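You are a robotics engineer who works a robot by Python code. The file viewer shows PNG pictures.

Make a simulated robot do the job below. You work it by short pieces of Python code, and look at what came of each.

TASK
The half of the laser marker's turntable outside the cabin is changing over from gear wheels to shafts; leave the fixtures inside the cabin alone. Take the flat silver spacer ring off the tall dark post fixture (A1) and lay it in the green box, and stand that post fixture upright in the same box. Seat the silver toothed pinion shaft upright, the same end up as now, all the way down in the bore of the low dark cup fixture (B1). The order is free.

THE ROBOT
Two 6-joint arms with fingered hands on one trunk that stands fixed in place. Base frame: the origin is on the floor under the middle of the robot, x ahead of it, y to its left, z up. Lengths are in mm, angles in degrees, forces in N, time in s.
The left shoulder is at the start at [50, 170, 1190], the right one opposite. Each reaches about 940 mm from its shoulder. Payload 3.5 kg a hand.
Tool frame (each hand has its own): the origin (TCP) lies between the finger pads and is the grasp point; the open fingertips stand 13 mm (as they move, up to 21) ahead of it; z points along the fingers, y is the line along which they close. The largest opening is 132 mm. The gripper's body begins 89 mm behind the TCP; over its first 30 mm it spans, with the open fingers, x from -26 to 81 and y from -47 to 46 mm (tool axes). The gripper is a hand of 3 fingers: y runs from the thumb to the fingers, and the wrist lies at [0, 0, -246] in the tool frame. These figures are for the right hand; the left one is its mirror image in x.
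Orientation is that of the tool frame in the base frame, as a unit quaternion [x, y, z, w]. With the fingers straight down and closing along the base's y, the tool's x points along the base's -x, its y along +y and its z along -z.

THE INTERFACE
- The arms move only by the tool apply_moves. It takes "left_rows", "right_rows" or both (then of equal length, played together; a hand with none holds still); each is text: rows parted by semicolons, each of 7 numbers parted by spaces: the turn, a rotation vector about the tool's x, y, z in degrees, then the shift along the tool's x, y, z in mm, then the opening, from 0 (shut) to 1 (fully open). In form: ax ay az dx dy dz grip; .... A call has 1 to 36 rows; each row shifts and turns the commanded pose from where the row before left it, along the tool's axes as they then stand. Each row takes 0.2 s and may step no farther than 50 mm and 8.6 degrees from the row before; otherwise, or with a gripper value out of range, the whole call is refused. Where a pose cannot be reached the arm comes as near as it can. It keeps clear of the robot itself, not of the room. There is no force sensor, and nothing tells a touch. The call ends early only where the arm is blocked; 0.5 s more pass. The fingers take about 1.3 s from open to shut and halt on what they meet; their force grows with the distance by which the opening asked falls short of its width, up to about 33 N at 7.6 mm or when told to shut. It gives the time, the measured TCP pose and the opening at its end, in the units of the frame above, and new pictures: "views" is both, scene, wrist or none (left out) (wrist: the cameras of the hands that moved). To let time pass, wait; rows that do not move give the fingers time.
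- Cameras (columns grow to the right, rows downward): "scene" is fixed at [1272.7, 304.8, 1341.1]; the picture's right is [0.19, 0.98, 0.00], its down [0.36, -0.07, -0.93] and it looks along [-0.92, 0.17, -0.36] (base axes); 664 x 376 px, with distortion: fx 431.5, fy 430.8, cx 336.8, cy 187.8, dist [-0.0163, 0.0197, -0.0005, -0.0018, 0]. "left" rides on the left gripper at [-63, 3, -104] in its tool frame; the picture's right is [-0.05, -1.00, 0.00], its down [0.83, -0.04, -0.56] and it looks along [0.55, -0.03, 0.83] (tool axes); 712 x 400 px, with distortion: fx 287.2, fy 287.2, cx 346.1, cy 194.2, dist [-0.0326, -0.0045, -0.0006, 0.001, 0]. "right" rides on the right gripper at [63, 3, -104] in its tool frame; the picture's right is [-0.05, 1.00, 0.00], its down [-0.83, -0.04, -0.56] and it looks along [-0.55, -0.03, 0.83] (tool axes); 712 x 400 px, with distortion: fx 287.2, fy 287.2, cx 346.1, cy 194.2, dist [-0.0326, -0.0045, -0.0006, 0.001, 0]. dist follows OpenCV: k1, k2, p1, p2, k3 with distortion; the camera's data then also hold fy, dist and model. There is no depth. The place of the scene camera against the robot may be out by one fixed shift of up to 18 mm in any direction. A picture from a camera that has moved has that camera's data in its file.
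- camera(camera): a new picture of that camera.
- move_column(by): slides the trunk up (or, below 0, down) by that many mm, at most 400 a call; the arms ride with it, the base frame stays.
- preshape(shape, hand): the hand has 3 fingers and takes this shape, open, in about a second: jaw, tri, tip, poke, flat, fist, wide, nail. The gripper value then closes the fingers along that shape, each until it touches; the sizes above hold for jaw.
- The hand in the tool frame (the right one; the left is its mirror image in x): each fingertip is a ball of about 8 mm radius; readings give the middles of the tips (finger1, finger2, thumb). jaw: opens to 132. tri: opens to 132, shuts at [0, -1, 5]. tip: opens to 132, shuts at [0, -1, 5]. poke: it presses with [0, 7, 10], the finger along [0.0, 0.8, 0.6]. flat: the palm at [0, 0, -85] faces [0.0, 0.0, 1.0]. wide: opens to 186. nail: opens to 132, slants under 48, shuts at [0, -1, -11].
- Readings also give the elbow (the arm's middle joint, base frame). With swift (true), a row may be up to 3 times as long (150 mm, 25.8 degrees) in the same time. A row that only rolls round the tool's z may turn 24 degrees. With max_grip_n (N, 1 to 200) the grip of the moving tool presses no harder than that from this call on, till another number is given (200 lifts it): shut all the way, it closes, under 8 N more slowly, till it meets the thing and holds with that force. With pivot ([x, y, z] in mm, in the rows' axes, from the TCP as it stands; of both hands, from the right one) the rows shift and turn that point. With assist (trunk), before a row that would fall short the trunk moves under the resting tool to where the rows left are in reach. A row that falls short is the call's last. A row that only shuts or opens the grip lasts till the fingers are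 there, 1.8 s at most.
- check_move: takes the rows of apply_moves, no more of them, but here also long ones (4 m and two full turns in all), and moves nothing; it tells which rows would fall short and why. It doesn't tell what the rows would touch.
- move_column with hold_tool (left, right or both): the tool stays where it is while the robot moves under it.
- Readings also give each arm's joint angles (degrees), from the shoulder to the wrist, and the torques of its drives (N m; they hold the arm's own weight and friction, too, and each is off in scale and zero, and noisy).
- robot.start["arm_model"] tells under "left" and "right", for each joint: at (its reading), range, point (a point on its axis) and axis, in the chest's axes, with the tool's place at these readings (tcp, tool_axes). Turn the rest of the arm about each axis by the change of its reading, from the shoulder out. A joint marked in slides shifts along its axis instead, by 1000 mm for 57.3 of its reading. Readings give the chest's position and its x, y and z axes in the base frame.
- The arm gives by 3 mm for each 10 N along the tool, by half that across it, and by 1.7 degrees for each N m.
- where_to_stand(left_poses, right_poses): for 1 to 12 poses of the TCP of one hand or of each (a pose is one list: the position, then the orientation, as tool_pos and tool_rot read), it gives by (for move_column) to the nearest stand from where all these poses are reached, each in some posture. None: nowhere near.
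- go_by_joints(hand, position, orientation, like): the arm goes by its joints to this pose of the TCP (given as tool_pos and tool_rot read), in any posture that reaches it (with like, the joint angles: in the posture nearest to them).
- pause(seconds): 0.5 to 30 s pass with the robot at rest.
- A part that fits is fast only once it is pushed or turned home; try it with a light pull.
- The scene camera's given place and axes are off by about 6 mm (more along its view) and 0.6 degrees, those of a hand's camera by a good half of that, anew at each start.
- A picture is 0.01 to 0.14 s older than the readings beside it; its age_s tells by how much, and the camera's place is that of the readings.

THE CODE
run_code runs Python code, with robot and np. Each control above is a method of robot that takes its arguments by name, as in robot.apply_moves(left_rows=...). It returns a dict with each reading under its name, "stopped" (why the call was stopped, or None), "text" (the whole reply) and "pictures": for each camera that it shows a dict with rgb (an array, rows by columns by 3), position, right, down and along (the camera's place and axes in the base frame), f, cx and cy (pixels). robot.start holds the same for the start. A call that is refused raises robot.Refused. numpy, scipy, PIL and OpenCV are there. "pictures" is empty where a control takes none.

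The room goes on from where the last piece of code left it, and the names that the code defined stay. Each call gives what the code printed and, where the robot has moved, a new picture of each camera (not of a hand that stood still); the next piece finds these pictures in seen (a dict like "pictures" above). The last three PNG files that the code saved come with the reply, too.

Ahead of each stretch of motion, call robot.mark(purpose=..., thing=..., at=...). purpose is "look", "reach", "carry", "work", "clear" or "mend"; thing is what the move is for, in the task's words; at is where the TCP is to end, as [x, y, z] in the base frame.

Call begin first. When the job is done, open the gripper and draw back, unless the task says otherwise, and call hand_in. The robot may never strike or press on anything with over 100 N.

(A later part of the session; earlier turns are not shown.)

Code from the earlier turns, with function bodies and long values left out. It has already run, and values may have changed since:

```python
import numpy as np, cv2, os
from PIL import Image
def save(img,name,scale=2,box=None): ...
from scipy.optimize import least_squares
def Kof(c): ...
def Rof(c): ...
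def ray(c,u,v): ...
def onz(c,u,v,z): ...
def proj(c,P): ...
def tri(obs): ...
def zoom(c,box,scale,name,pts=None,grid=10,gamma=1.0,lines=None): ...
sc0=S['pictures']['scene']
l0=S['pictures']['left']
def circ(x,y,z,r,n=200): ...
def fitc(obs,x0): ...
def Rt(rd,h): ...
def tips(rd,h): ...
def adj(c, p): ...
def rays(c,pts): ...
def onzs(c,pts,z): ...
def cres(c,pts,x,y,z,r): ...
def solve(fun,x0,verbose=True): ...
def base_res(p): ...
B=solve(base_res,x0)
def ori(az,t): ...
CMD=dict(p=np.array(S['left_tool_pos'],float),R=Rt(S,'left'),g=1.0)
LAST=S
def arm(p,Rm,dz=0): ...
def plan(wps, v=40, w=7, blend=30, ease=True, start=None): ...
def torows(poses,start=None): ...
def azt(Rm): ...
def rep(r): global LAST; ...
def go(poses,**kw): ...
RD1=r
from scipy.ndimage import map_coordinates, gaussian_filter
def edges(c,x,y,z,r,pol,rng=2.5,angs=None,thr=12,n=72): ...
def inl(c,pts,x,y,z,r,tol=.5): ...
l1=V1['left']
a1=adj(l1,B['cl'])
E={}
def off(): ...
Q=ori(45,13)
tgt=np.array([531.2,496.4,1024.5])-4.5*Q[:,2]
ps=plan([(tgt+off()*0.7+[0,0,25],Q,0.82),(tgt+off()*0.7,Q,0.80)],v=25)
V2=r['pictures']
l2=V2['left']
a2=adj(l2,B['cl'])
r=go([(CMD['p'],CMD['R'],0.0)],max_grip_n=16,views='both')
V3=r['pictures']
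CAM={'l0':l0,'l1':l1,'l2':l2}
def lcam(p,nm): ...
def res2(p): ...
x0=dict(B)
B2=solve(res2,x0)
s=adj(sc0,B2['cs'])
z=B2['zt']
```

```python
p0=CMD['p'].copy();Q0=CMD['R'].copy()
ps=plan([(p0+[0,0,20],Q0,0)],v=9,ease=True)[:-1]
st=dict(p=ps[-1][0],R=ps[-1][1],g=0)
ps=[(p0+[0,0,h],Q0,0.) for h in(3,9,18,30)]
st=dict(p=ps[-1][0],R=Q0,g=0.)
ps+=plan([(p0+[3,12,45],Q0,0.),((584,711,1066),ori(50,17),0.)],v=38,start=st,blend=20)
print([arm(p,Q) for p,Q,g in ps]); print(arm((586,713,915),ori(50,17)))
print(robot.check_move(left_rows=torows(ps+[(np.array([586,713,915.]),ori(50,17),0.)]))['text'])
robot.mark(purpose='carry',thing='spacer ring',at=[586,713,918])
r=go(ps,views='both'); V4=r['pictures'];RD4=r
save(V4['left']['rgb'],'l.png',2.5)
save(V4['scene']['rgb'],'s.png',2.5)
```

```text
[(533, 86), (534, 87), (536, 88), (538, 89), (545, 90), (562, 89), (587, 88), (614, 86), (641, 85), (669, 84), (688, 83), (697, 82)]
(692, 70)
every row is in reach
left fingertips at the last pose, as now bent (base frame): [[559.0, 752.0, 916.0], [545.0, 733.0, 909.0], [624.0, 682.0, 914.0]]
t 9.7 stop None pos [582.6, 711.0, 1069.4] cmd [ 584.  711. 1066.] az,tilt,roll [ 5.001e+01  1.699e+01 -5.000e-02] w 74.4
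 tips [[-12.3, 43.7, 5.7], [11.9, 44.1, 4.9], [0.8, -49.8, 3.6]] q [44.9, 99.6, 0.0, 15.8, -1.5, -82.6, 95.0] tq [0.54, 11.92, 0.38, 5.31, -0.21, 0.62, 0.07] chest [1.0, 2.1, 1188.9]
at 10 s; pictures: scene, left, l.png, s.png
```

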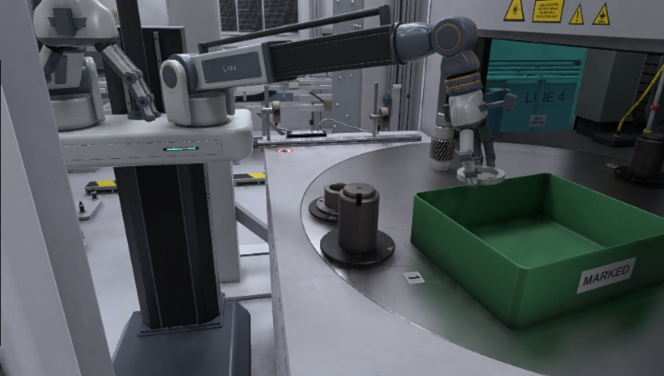

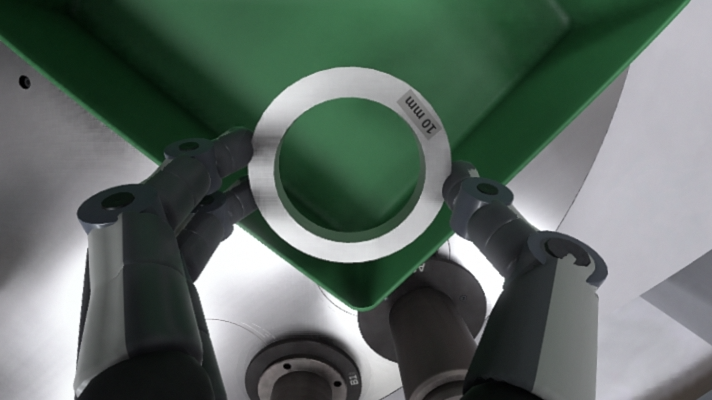

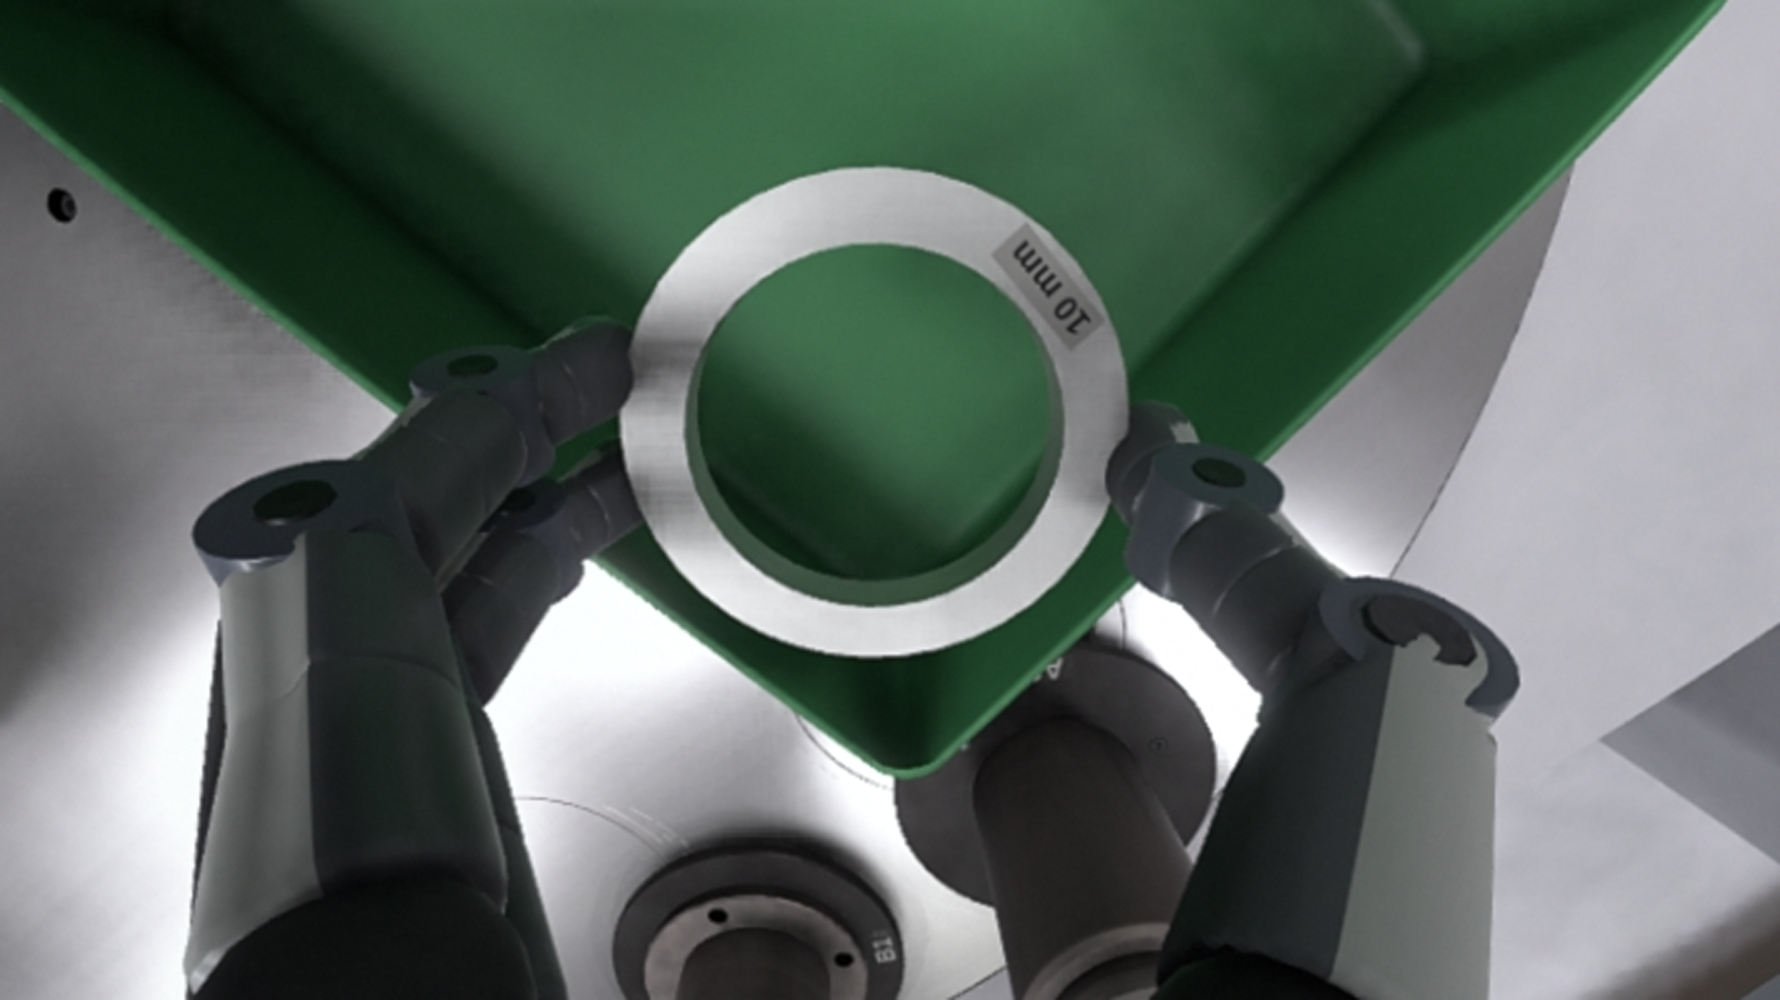

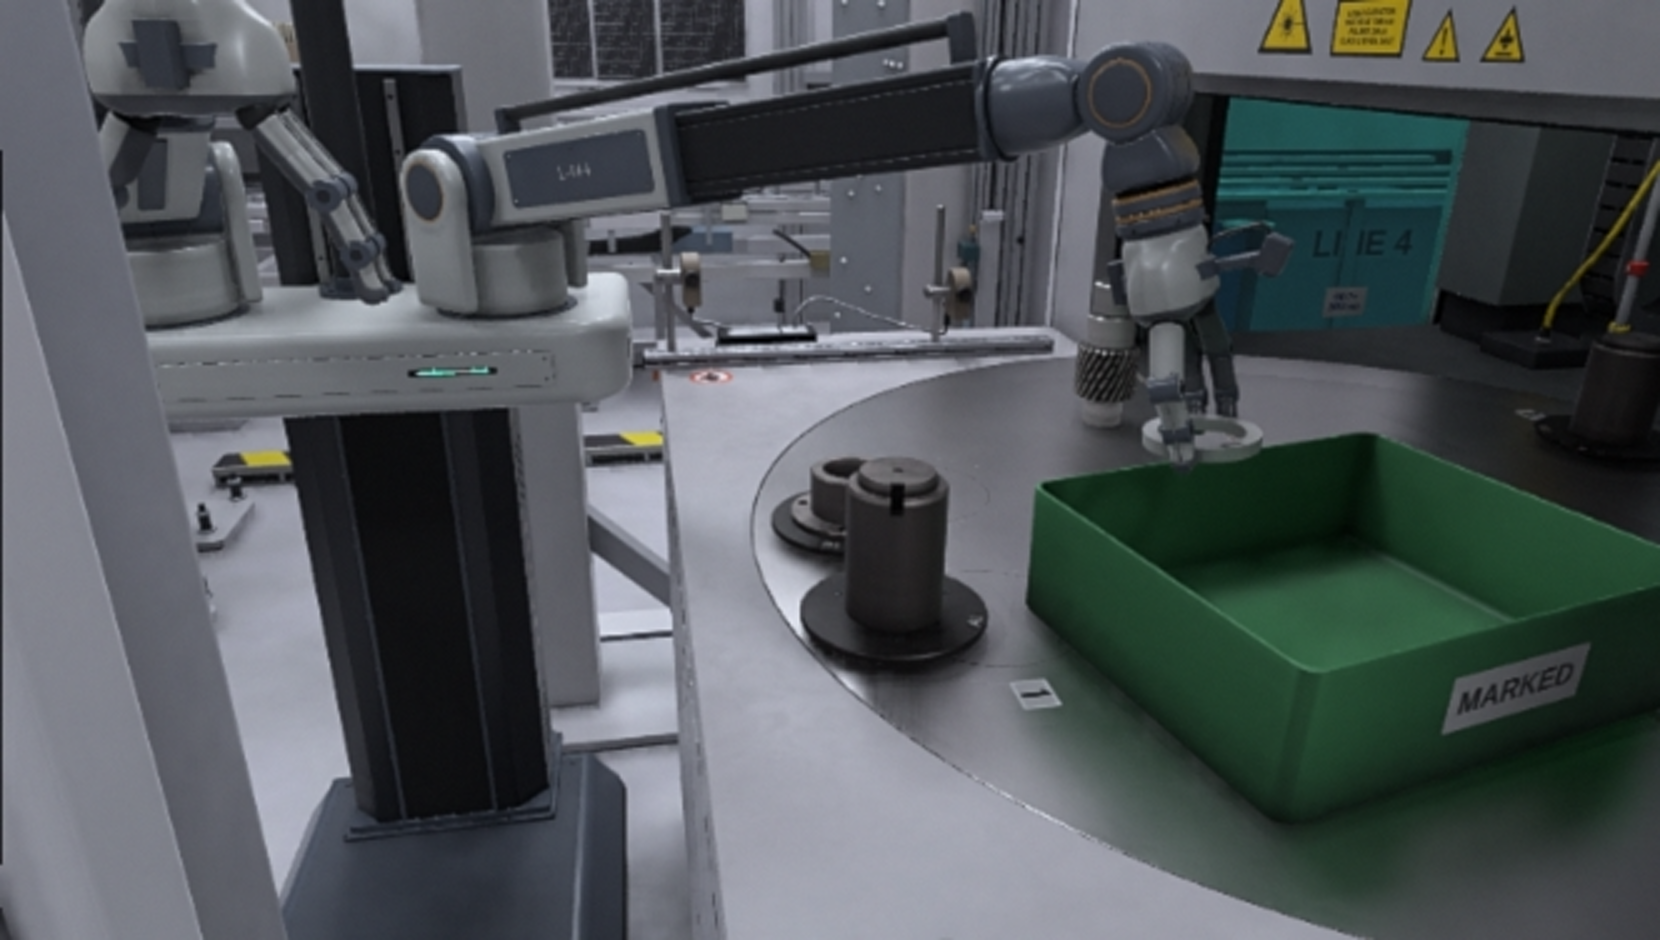

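```python
l4=V4['left'];a4=adj(l4,B2['cl'])
def ridge(c,x,y,z,r,angs,rng=3,thr=6):
    g=gaussian_filter(c['rgb'].astype(float).mean(2),0.5);H,W=g.shape;out=[]
    for t in np.radians(angs):
        q=proj(c,[[x+r*np.cos(t+d),y+r*np.sin(t+d),z] for d in(-.01,0,.01)])
        tg=q[2]-q[0];nn=np.array([-tg[1],tg[0]]);nn/=np.linalg.norm(nn)
        s=np.arange(-rng-2,rng+2.01,.1);pp=q[1]+s[:,None]*nn
        if pp.min()<1 or pp[:,0].max()>W-2 or pp[:,1].max()>H-2: continue
        v=map_coordinates(g,[pp[:,1],pp[:,0]],order=1)
        d=np.minimum(v[40:],v[:-40])-v[20:-20];i=np.argmax(d)
        if d[i]<thr or i in(0,len(d)-1) or v[20+i]<70: continue
        w=np.clip(d-0.5*d[i],0,None)*(abs(np.arange(len(d))-i)<12);out.append(q[1]+nn*(w@s[20:-20]/w.sum()))
    return np.array(out)
A={k:lcam(B2,k) for k in CAM}
c1=fitc([(A['l0'],[(238.5,178),(280,139),(290,222),(335,195)]),(A['l1'],[(87,185),(128,145)]),(A['l2'],[(29.5,220),(78,172.5),(60,277)])],[300,570,898,75]);print(c1)
c2=fitc([(A['l0'],[(214,8),(284,61),(312,52)]),(A['l1'],[(217,40),(368,30),(240,99)]),(A['l2'],[(177.5,40),(376,26),(225,127)])],[520,570,898,75]);print(c2)
for k in CAM:
    for key,cc in(('sc1',c1[0]),('sc2',c2[0])):
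        e=ridge(A[k],*cc,np.arange(0,360,4));print(k,key,end='');E[k,key]=inl(A[k],e,*cc)
print('screw',tri([(A['l0'],21.3,85.6),(a4,24.6,81.8)]),tri([(A['l0'],32.6,118),(a4,24.6,81.8)]))
for zz in (1000,1006,1010):
    print(zz,[np.round(onz(a4,u,v,zz)[:2]) for u,v in [(0,38),(158,163),(240,226),(340,302),(364,311),(400,283),(505,185),(689,1)]])
print('floor corner',tri([(a4,568,23),(adj(sc0,B2['cs']),512,326)]))
for zz in (900,905): print(zz,[np.round(onz(a4,u,v,zz)[:2]) for u,v in [(568,24),(455,142),(70,15),(212,135)]])
zoom(l4,(0,0,356,200),4,'a.png',gamma=.55,grid=20)
zoom(l4,(356,0,712,200),4,'b.png',gamma=.55,grid=20)
```

```text
(array([270.7, 580. , 897.5,  77.2]), array([ 0.1,  0. , -0. ,  0.1,  0. ,  0.1,  0.1, -0.2, -0.2]))
(array([531.4, 579.7, 892.2,  79.1]), array([-1.5,  0.8,  0.2,  0. ,  0. , -0.2,  1.2,  0.1, -1.1]))
l0 sc1  fit [270.52 579.95  77.95] z 897.5 54 / 54 rms 0.13
l0 sc2  fit [530.99 579.08  78.99] z 892.2 26 / 26 rms 0.11
l1 sc1  fit [270.4  578.72  78.68] z 897.5 18 / 18 rms 0.06
l1 sc2  fit [530.35 578.92  79.17] z 892.2 27 / 29 rms 0.11
l2 sc1  fit [269.8  579.26  78.21] z 897.5 40 / 40 rms 0.07
l2 sc2  fit [529.95 579.05  79.66] z 892.2 27 / 27 rms 0.08
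screw (array([419.55996383, 898.73481444, 948.19466186]), [array([-8.4,  5.7]), array([18.6,  2.7])]) (array([366.21966487, 949.3137265 , 896.93261708]), [array([ 0.2, -0.2]), array([-0.5, -0. ])])
1000 [array([458., 901.]), array([482., 782.]), array([494., 716.]), array([511., 624.]), array([520., 606.]), array([557., 610.]), array([656., 629.]), array([808., 660.])]
1006 [array([462., 895.]), array([485., 781.]), array([497., 717.]), array([514., 627.]), array([523., 610.]), array([558., 614.]), array([654., 633.]), array([801., 663.])]
1010 [array([465., 892.]), array([488., 780.]), array([500., 717.]), array([516., 630.]), array([525., 613.]), array([559., 616.]), array([653., 635.]), array([797., 664.])]
floor corner (array([806.37192944, 672.02940147, 902.23209989]), [array([ 0. , -0.1]), array([-0., -0.])])
900 [array([808., 671.]), array([667., 642.]), array([453., 953.]), array([481., 793.])]
905 [array([804., 672.]), array([666., 644.]), array([455., 949.]), array([483., 792.])]
at 10 s; pictures: a.png, b.png
```

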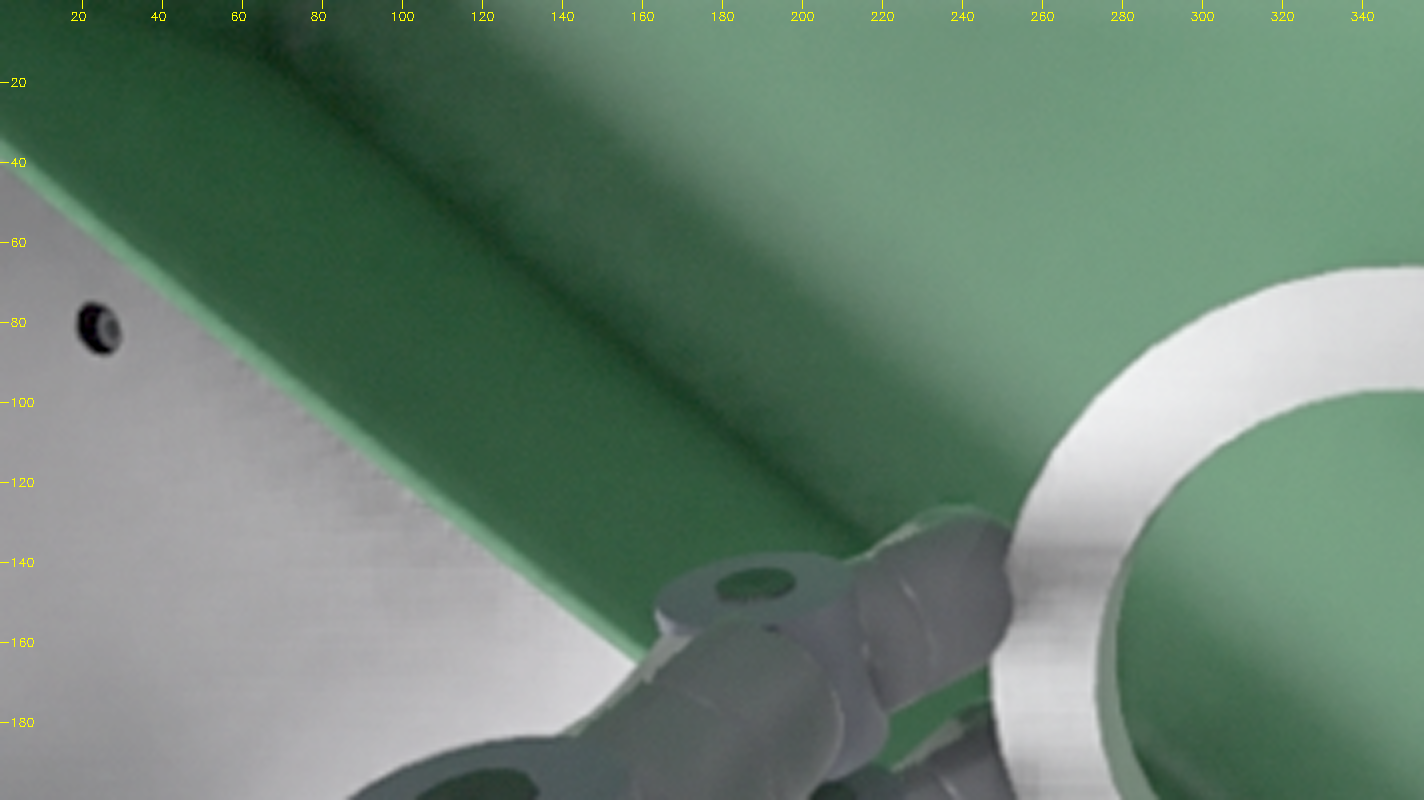

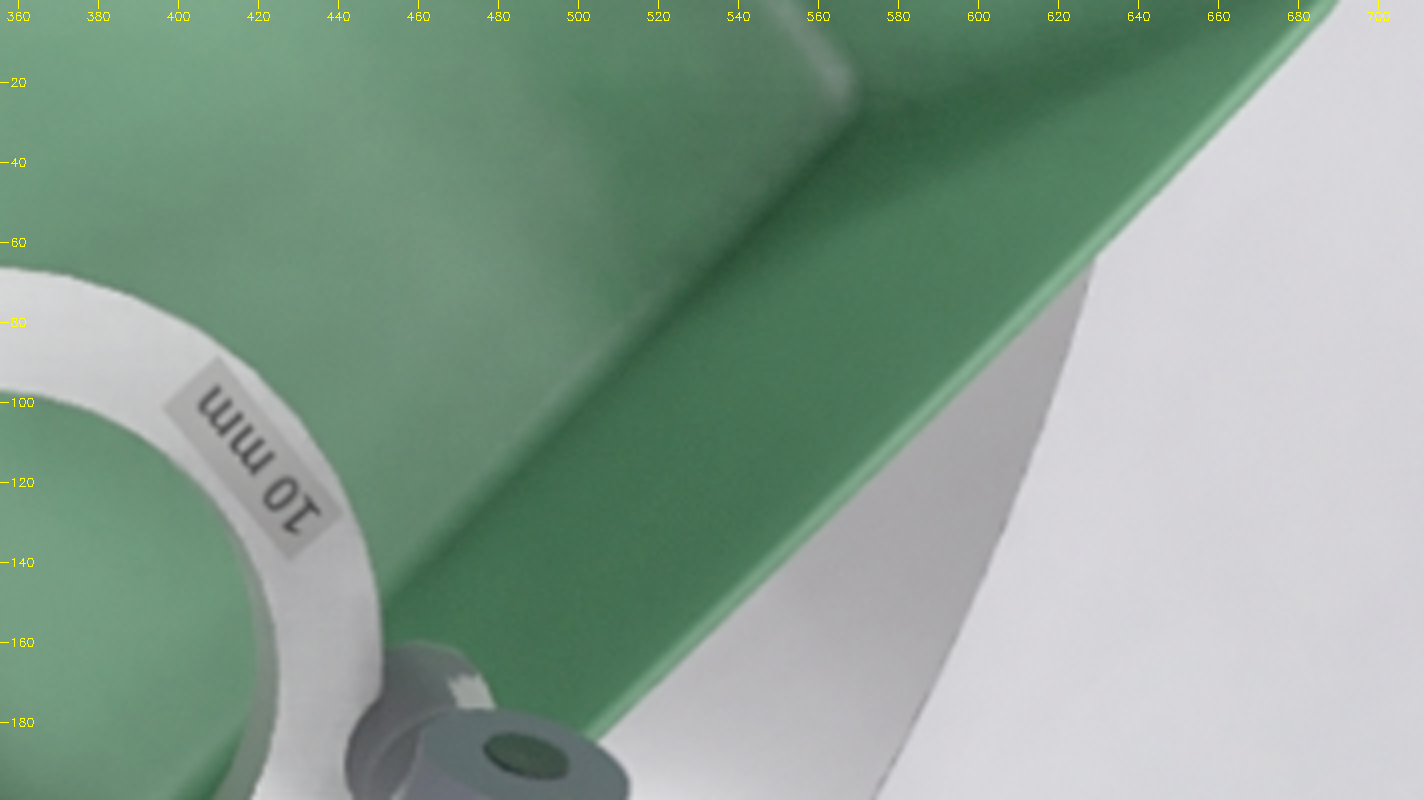

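```python
Q=ori(50,17)
tgt=np.array([585,713,918.5])+[1,0,-3]
ps=plan([(tgt+[0,0,22],Q,0.)],v=36)
ps=ps[:-1]+[(tgt+[0,0,h],Q,0.) for h in(17,9,3,0)]
print([np.round(p[2]) for p,_,_ in ps])
r=go(ps,views='both'); V5=r['pictures'];RD5=r
print(tips(r,'left'))
save(V5['left']['rgb'],'l.png',2)
```

```text
[np.float64(1056.0), np.float64(1034.0), np.float64(1002.0), np.float64(970.0), np.float64(947.0), np.float64(932.0), np.float64(924.0), np.float64(918.0), np.float64(916.0)]
t 11.7 stop None pos [585.1, 712.2, 922.6] cmd [586.  713.  915.5] az,tilt,roll [49.91 17.12  0.28] w 74.2
 tips [[-12.3, 43.7, 5.7], [11.7, 42.3, 4.8], [0.8, -49.8, 3.6]] q [44.9, 87.4, 0.0, 15.5, -1.9, -70.3, 95.3] tq [0.49, 8.08, 0.51, -2.5, 0.17, -0.04, 0.15] chest [0.6, 1.5, 1189.1]
[[560.31391805 750.62544342 920.9858627 ]
 [546.41977397 731.99406133 914.77342664]
 [623.3734871  680.365531   918.68250478]]
at 12 s; pictures: scene, left, l.png
```

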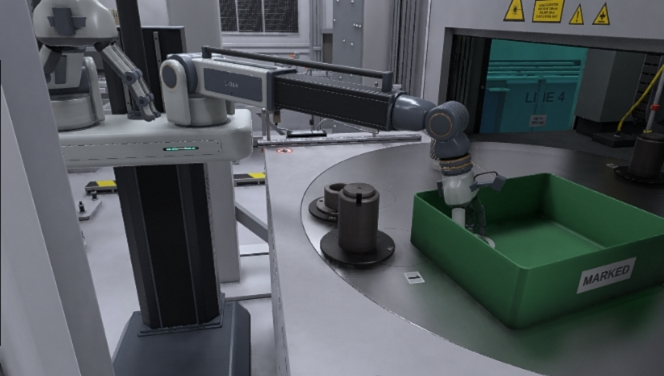

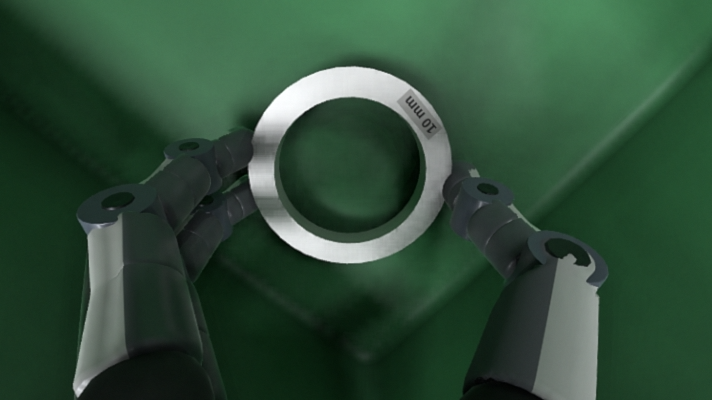

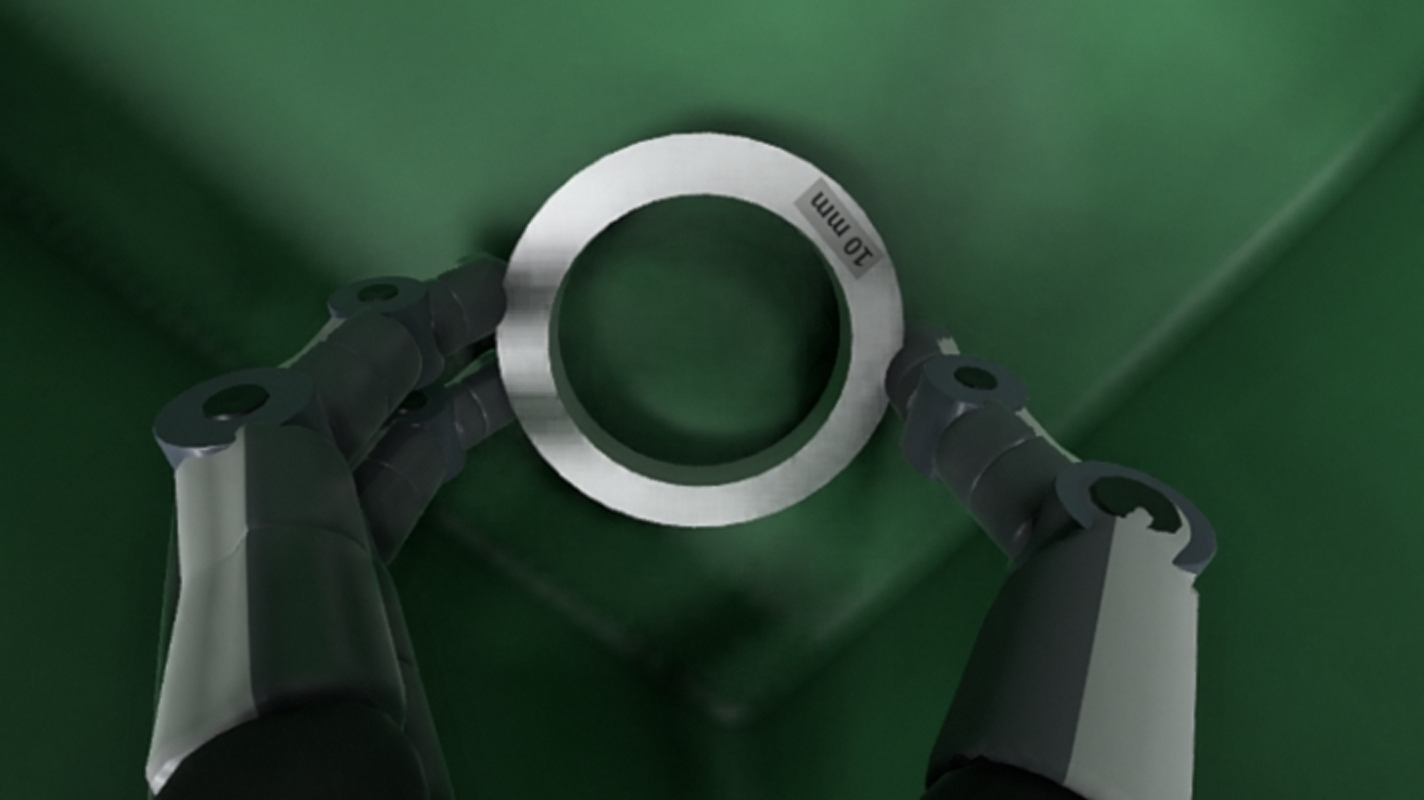

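```python
robot.mark(purpose='clear',thing='spacer ring',at=[580,700,1070])
p0=CMD['p'].copy();Q=CMD['R']
r=go([(p0+[0,0,2],Q,0.54),(p0+[0,0,3.5],Q,0.58),(p0+[0,0,4],Q,0.62),(p0+[0,0,4.5],Q,0.67),(p0+[0,0,5],Q,0.73)],views='both');V6=r['pictures'];RD6=r
l6=V6['left'];a6=adj(l6,B2['cl'])
save(l6['rgb'],'l.png',2)
```

```text
t 14.0 stop None pos [584.7, 712.7, 923.3] cmd [586.  713.  920.5] az,tilt,roll [49.88 17.03  0.07] w 96.3
 tips [[-12.3, 57.1, 4.5], [11.8, 55.6, 6.1], [-1.0, -56.8, 4.5]] q [45.0, 87.5, 0.0, 15.4, -1.6, -70.5, 95.3] tq [0.78, 11.21, 0.48, -1.7, -0.08, 0.36, 0.06] chest [0.9, 1.9, 1188.9]
at 14 s; pictures: scene, left, l.png
```

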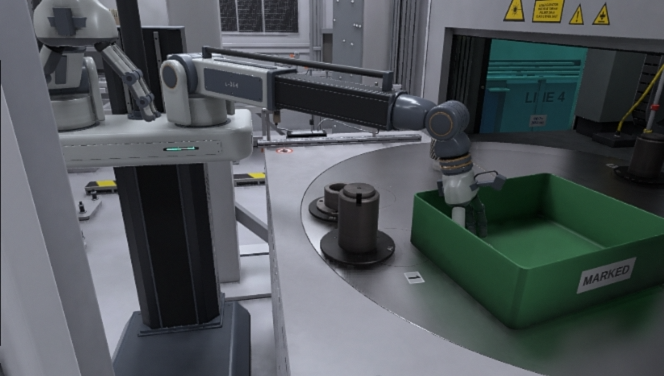

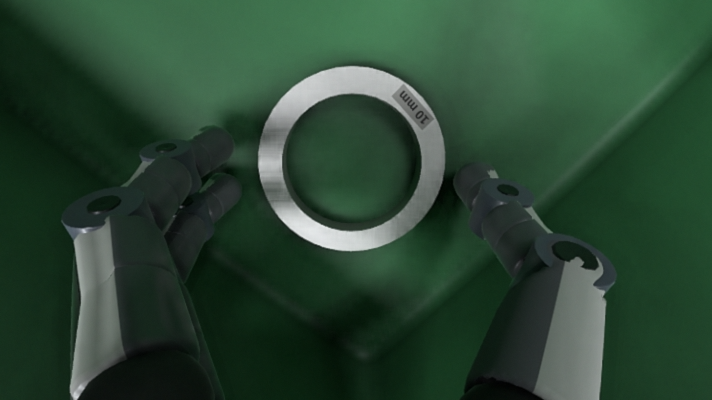

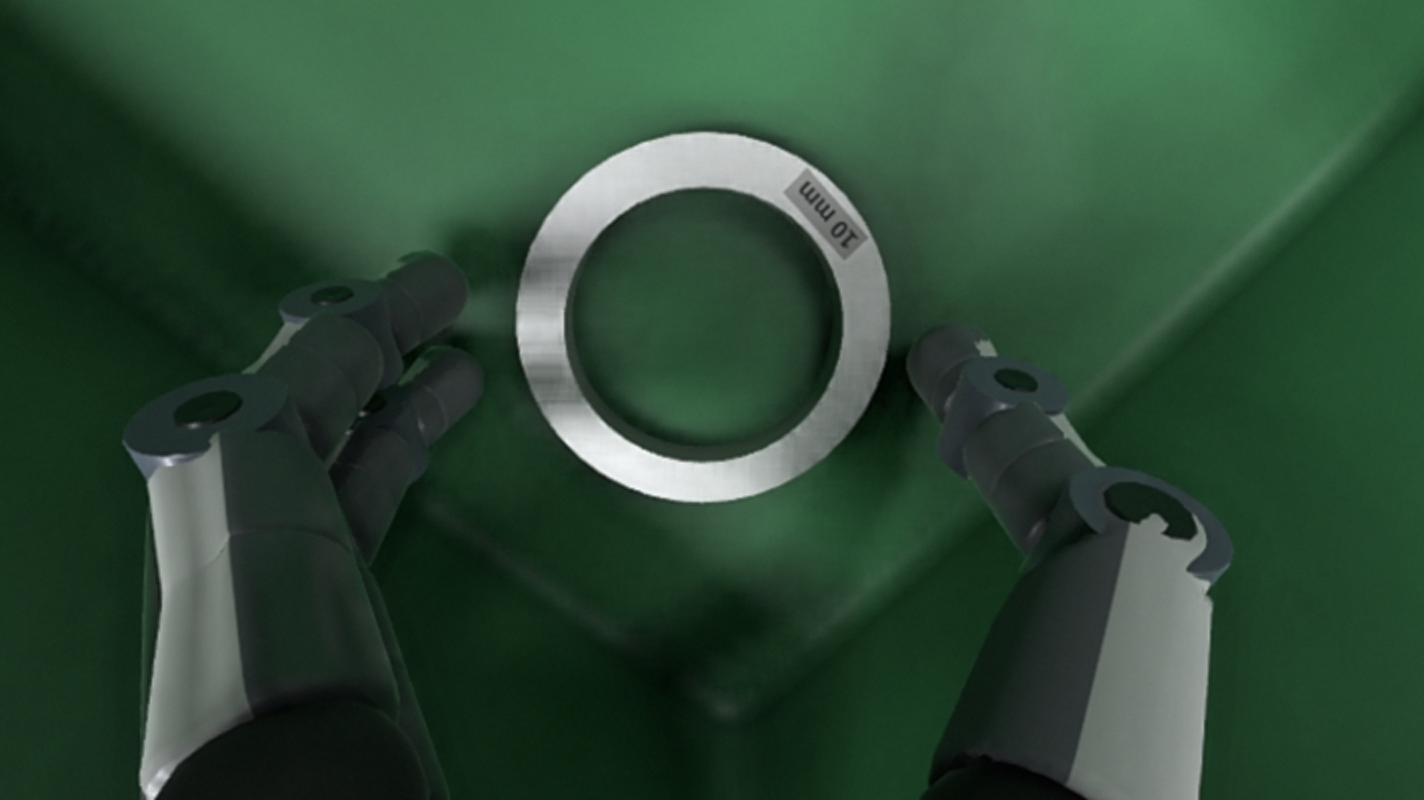

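```python
def fit_z(c,pts,r,x0):
    s=least_squares(lambda p:cres(c,pts,p[0],p[1],p[2],r),x0,loss='cauchy',f_scale=.3);return s.x
g=fit_z(a6,[(258.3,160),(445,158),(352,65.7),(351,250.7)],42,[588,712,914]);print(g)
e=edges(a6,*g,42,-1);RING=fit_z(a6,e,42,g);print('ring',RING)
Q0=CMD['R'].copy();Qp=ori(52,42)
up=plan([((586,713,1030),Q0,0.73),((560,640,1085),ori(51,26),0.8),((512,474,1062),Qp,0.88)],v=40,blend=45)
print([(np.round(p).tolist(),arm(p,Q)) for p,Q,g in up])
print(robot.check_move(left_rows=torows(up+[(np.array([531,498,983.]),Qp,0.85)]))['text'])
```

```text
[588.48646513 715.68326405 912.21908184]
ring [588.35413744 715.83319607 912.28905543]
[([586.0, 713.0, 932.0], (691, 71)), ([586.0, 713.0, 958.0], (691, 73)), ([586.0, 712.0, 996.0], (692, 77)), ([582.0, 703.0, 1029.0], (683, 79)), ([574.0, 681.0, 1054.0], (651, 78)), ([564.0, 651.0, 1073.0], (612, 76)), ([554.0, 618.0, 1080.0], (570, 73)), ([543.0, 582.0, 1077.0], (526, 70)), ([533.0, 546.0, 1072.0], (483, 67)), ([522.0, 510.0, 1067.0], (442, 63)), ([515.0, 485.0, 1063.0], (415, 61)), ([512.0, 474.0, 1062.0], (404, 60))]
left hand would fall short: row 11, 12, 13 (row 11: joint 3 at its end (1 is at the shoulder); short by 9.0 mm and 1.0 degrees; another posture of the arm reaches the last pose; with assist the robot looks for a place from which the rows are in reach)
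left fingertips at the last pose, as now bent (base frame): [[494.0, 542.0, 990.0], [483.0, 528.0, 973.0], [577.0, 465.0, 982.0]]
at 14 s; pictures: scene
```

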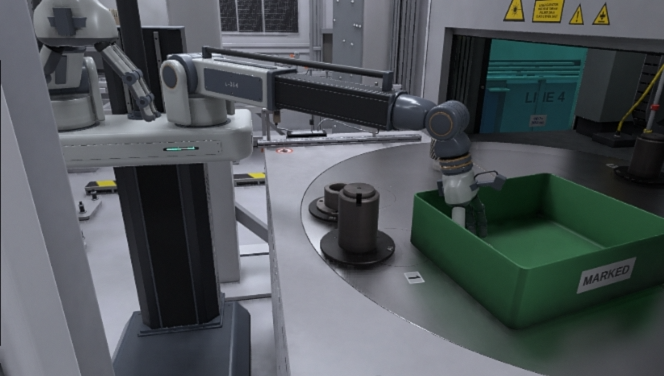

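```python
ps=plan([((586,713,1020),Q0,0.73),((580,698,1060),Q0,0.76)],v=42,blend=30)
r=go(ps)
POST=np.array([530.9,497.6])
g=np.r_[POST,986.]+[1,0.5,-2.5]
ps=plan([((g[0]+3,g[1]+12,1072),ori(52,39),0.86),(g+[0,0,45],Qp,0.86),(g,Qp,0.80)],v=40,blend=40)
print([(np.round(p).tolist(),arm(p,Q)) for p,Q,_ in ps])
ck=robot.check_move(left_rows=torows(ps))['text'];print(ck)
if 'every row' in ck:
    robot.mark(purpose='reach',thing='post fixture A1',at=[531,498,986])
    r=go(ps,views='both');V7=r['pictures'];RD7=r
    print(tips(r,'left'))
    save(V7['left']['rgb'],'l.png',2)
    zoom(V7['scene'],(290,120,420,280),6,'c.png',gamma=.7)
```

```text
t 15.5 stop None pos [578.7, 697.1, 1063.8] cmd [ 580.  698. 1060.] az,tilt,roll [4.987e+01 1.713e+01 2.000e-02] w 99.5
 tips [[-12.0, 58.1, 4.7], [12.3, 58.2, 6.0], [0.1, -59.0, 4.0]] q [44.4, 99.3, 0.0, 15.0, -1.7, -82.2, 95.6] tq [0.83, 10.87, 0.55, 5.69, -0.09, 0.33, 0.01] chest [0.9, 1.9, 1188.9]
[([578.0, 688.0, 1061.0], (670, 81)), ([572.0, 664.0, 1062.0], (638, 78)), ([563.0, 629.0, 1064.0], (594, 75)), ([555.0, 595.0, 1067.0], (550, 71)), ([547.0, 560.0, 1069.0], (509, 68)), ([539.0, 526.0, 1071.0], (470, 65)), ([534.0, 505.0, 1053.0], (442, 60)), ([532.0, 499.0, 1019.0], (429, 54)), ([532.0, 498.0, 994.0], (429, 51)), ([532.0, 498.0, 984.0], (429, 50))]
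every row is in reach
left fingertips at the last pose, as now bent (base frame): [[493.0, 543.0, 990.0], [482.0, 530.0, 973.0], [579.0, 464.0, 983.0]]
t 18.0 stop None pos [530.7, 497.5, 985.4] cmd [531.9 498.1 983.5] az,tilt,roll [51.74 41.99  0.09] w 104.8
 tips [[-11.3, 57.0, 6.0], [12.3, 58.2, 6.0], [-0.1, -57.9, 5.1]] q [27.5, 87.3, 0.0, 0.4, -21.3, -50.1, 122.6] tq [0.8, 7.47, 0.42, -1.91, -0.27, 0.54, -0.01] chest [0.7, 1.5, 1189.0]
[[493.63435336 542.54020441 988.5949689 ]
 [481.80995156 529.52696087 972.8076634 ]
 [578.3169789  464.38706139 981.58075696]]
at 18 s; pictures: scene, left, l.png, c.png
```

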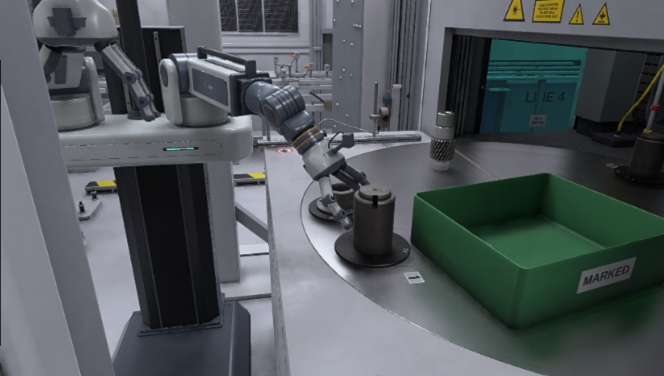

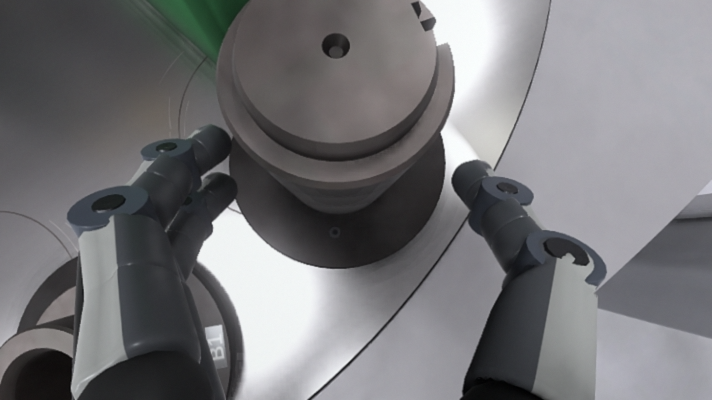

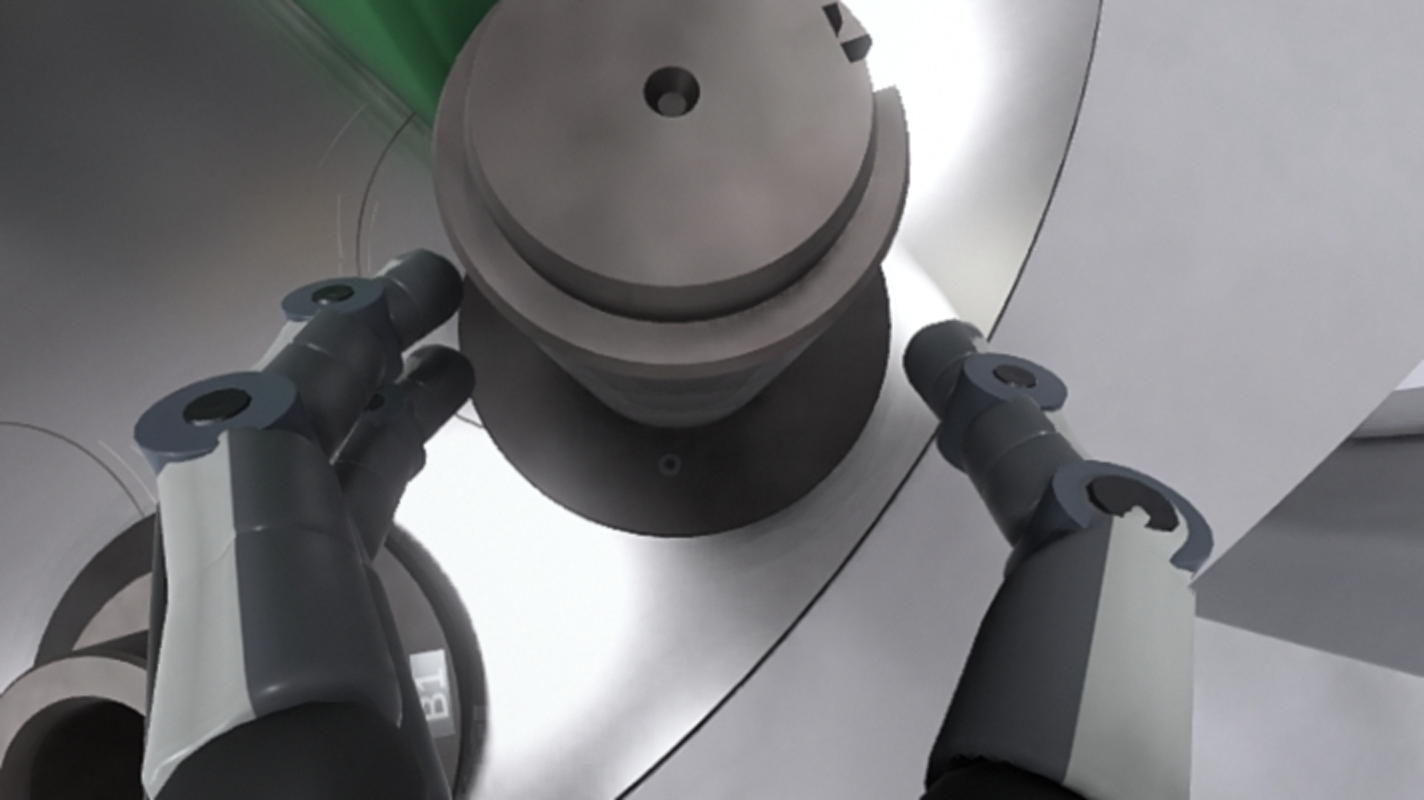

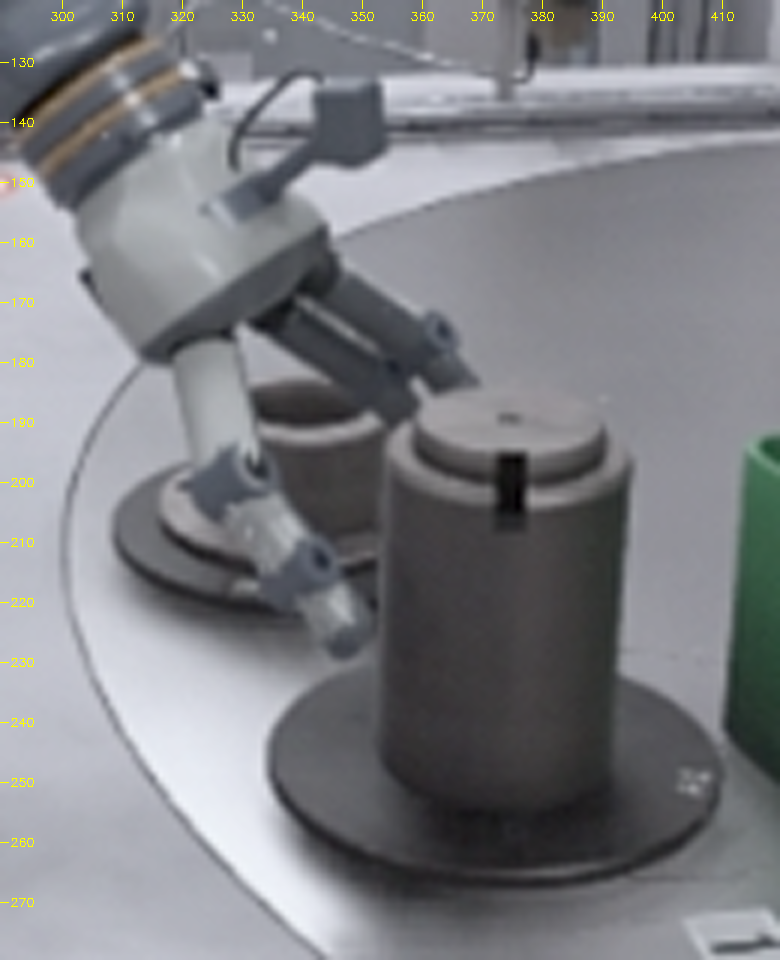

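```python
l7=V7['left'];a7=adj(l7,B2['cl']);s=adj(sc0,B2['cs'])
print('top centre',tri([(a7,336,45.5),(s,374.7,189.3)]))
gb=fit_z(a7,[(229.5,165),(445,160),(337,268),(260,238),(415,235)],74.7,[545,525,911]);print('base',gb)
e=edges(a7,*gb,74.7,1,thr=25);print(fit_z(a7,e,74.7,gb),len(e));inl(a7,e,gb[0],gb[1],911.8,74.7)
print('scene base',fitc([(s,[(334.2,245),(409.8,247.5),(373,264.5)]),(a7,e[::4])],[545,525,911,75]))
d=np.abs(V7['scene']['rgb'].astype(int)-V6['scene']['rgb'].astype(int)).mean(2)
Image.fromarray(np.clip(cv2.resize(d,None,fx=2,fy=2)*6,0,255).astype(np.uint8)).save('d.png')
for key,(x,y,z,r,pol) in dict(cbase=(351.8,497.8,911.7,74.8,1),bore=(351.8,497.8,962.2,26.5,1),ctop=(351.8,497.8,962.2,36,-1)).items():
    e2=edges(a7,x,y,z,r,pol,rng=4,thr=20)
    print(key,end='');E['l7',key]=inl(a7,e2,x,y,z,r)
zoom(l7,(0,230,260,400),5,'a.png',pts=np.vstack([v for k,v in E.items() if k[0]=='l7']),gamma=.7)
```

```text
top centre (array([ 545.07917721,  524.82720167, 1030.75494629]), [array([-0.2, -0.5]), array([-0.1,  0. ])])
base [545.16410067 525.86737585 912.67759942]
[545.34051716 525.22776368 911.04469709] 29
  fit [545.22 525.06  74.41] z 911.8 29 / 29 rms 0.11
scene base (array([545.1, 524.9, 912.4,  74.1]), array([ 0.5, -0. , -0.1,  0.1, -0. ,  0. , -0.1, -0. , -0.1,  0.1,  0. ]))
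cbase  fit [353.44 496.2   76.4 ] z 911.7 11 / 12 rms 0.08
bore  fit [353.73 498.47  26.08] z 962.2 17 / 19 rms 0.09
ctop  fit [354.36 499.03  34.57] z 962.2 11 / 11 rms 0.15
at 18 s; pictures: d.png, a.png
```

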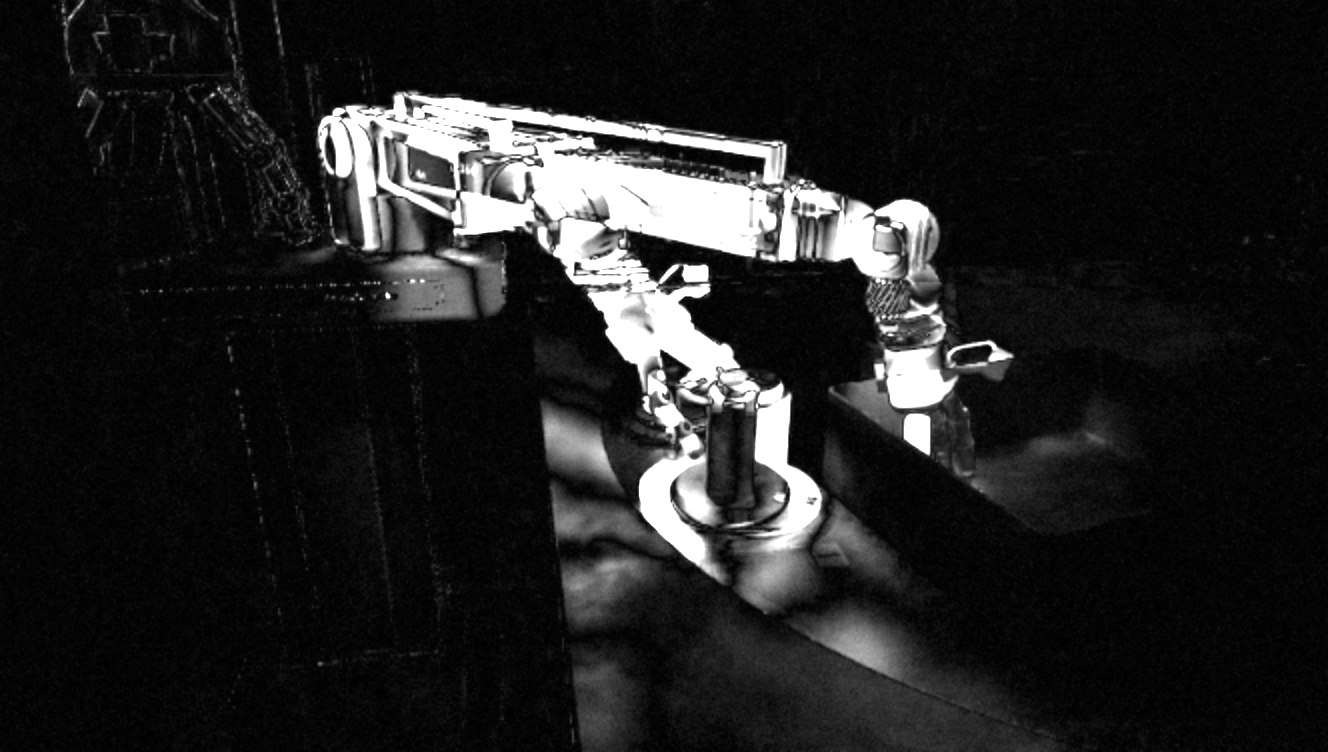

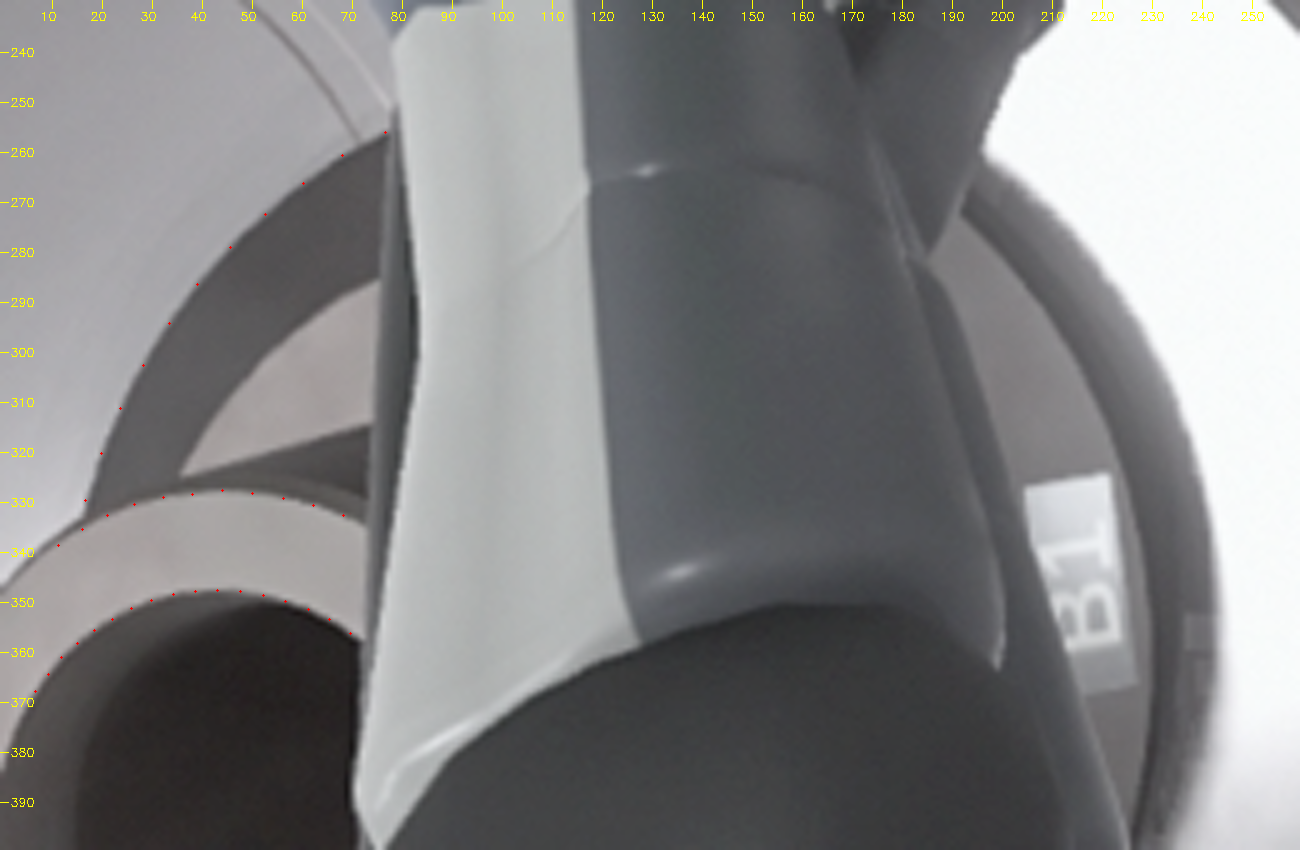

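```python
POST=np.array([545.2,525.0])
g=np.r_[POST,986.]+[1.2,0.6,-2.0]
robot.mark(purpose='mend',thing='post fixture A1',at=[545,525,986])
r=go(plan([(g,Qp,0.80)],v=18),views='both');V8=r['pictures'];RD8=r
l8=V8['left'];a8=adj(l8,B2['cl'])
e=edges(a8,*POST,911.8,74.5,1,thr=25,rng=4);inl(a8,e,*POST,911.8,74.5)
print(proj(a8,[[*POST,1030.7]]),tips(r,'left'))
save(l8['rgb'],'l.png',2)
```

```text
t 19.1 stop None pos [545.7, 525.9, 987.0] cmd [546.4 525.6 984. ] az,tilt,roll [51.97 41.76  0.11] w 103.3
 tips [[-12.5, 60.4, 4.7], [11.4, 59.9, 4.7], [-0.7, -60.8, 4.2]] q [29.8, 87.7, 0.0, 1.9, -19.4, -49.7, 119.6] tq [0.81, 7.97, 0.34, -2.73, -0.26, 0.72, -0.03] chest [0.8, 1.6, 1188.9]
  fit [544.97 525.64  74.69] z 911.8 26 / 27 rms 0.13
[[355.83967583 155.81637658]] [[505.80638525 572.91686318 991.94106047]
 [495.19186703 558.5871291  976.02092466]
 [595.63050354 491.05833708 984.21192864]]
at 19 s; pictures: scene, left, l.png
```

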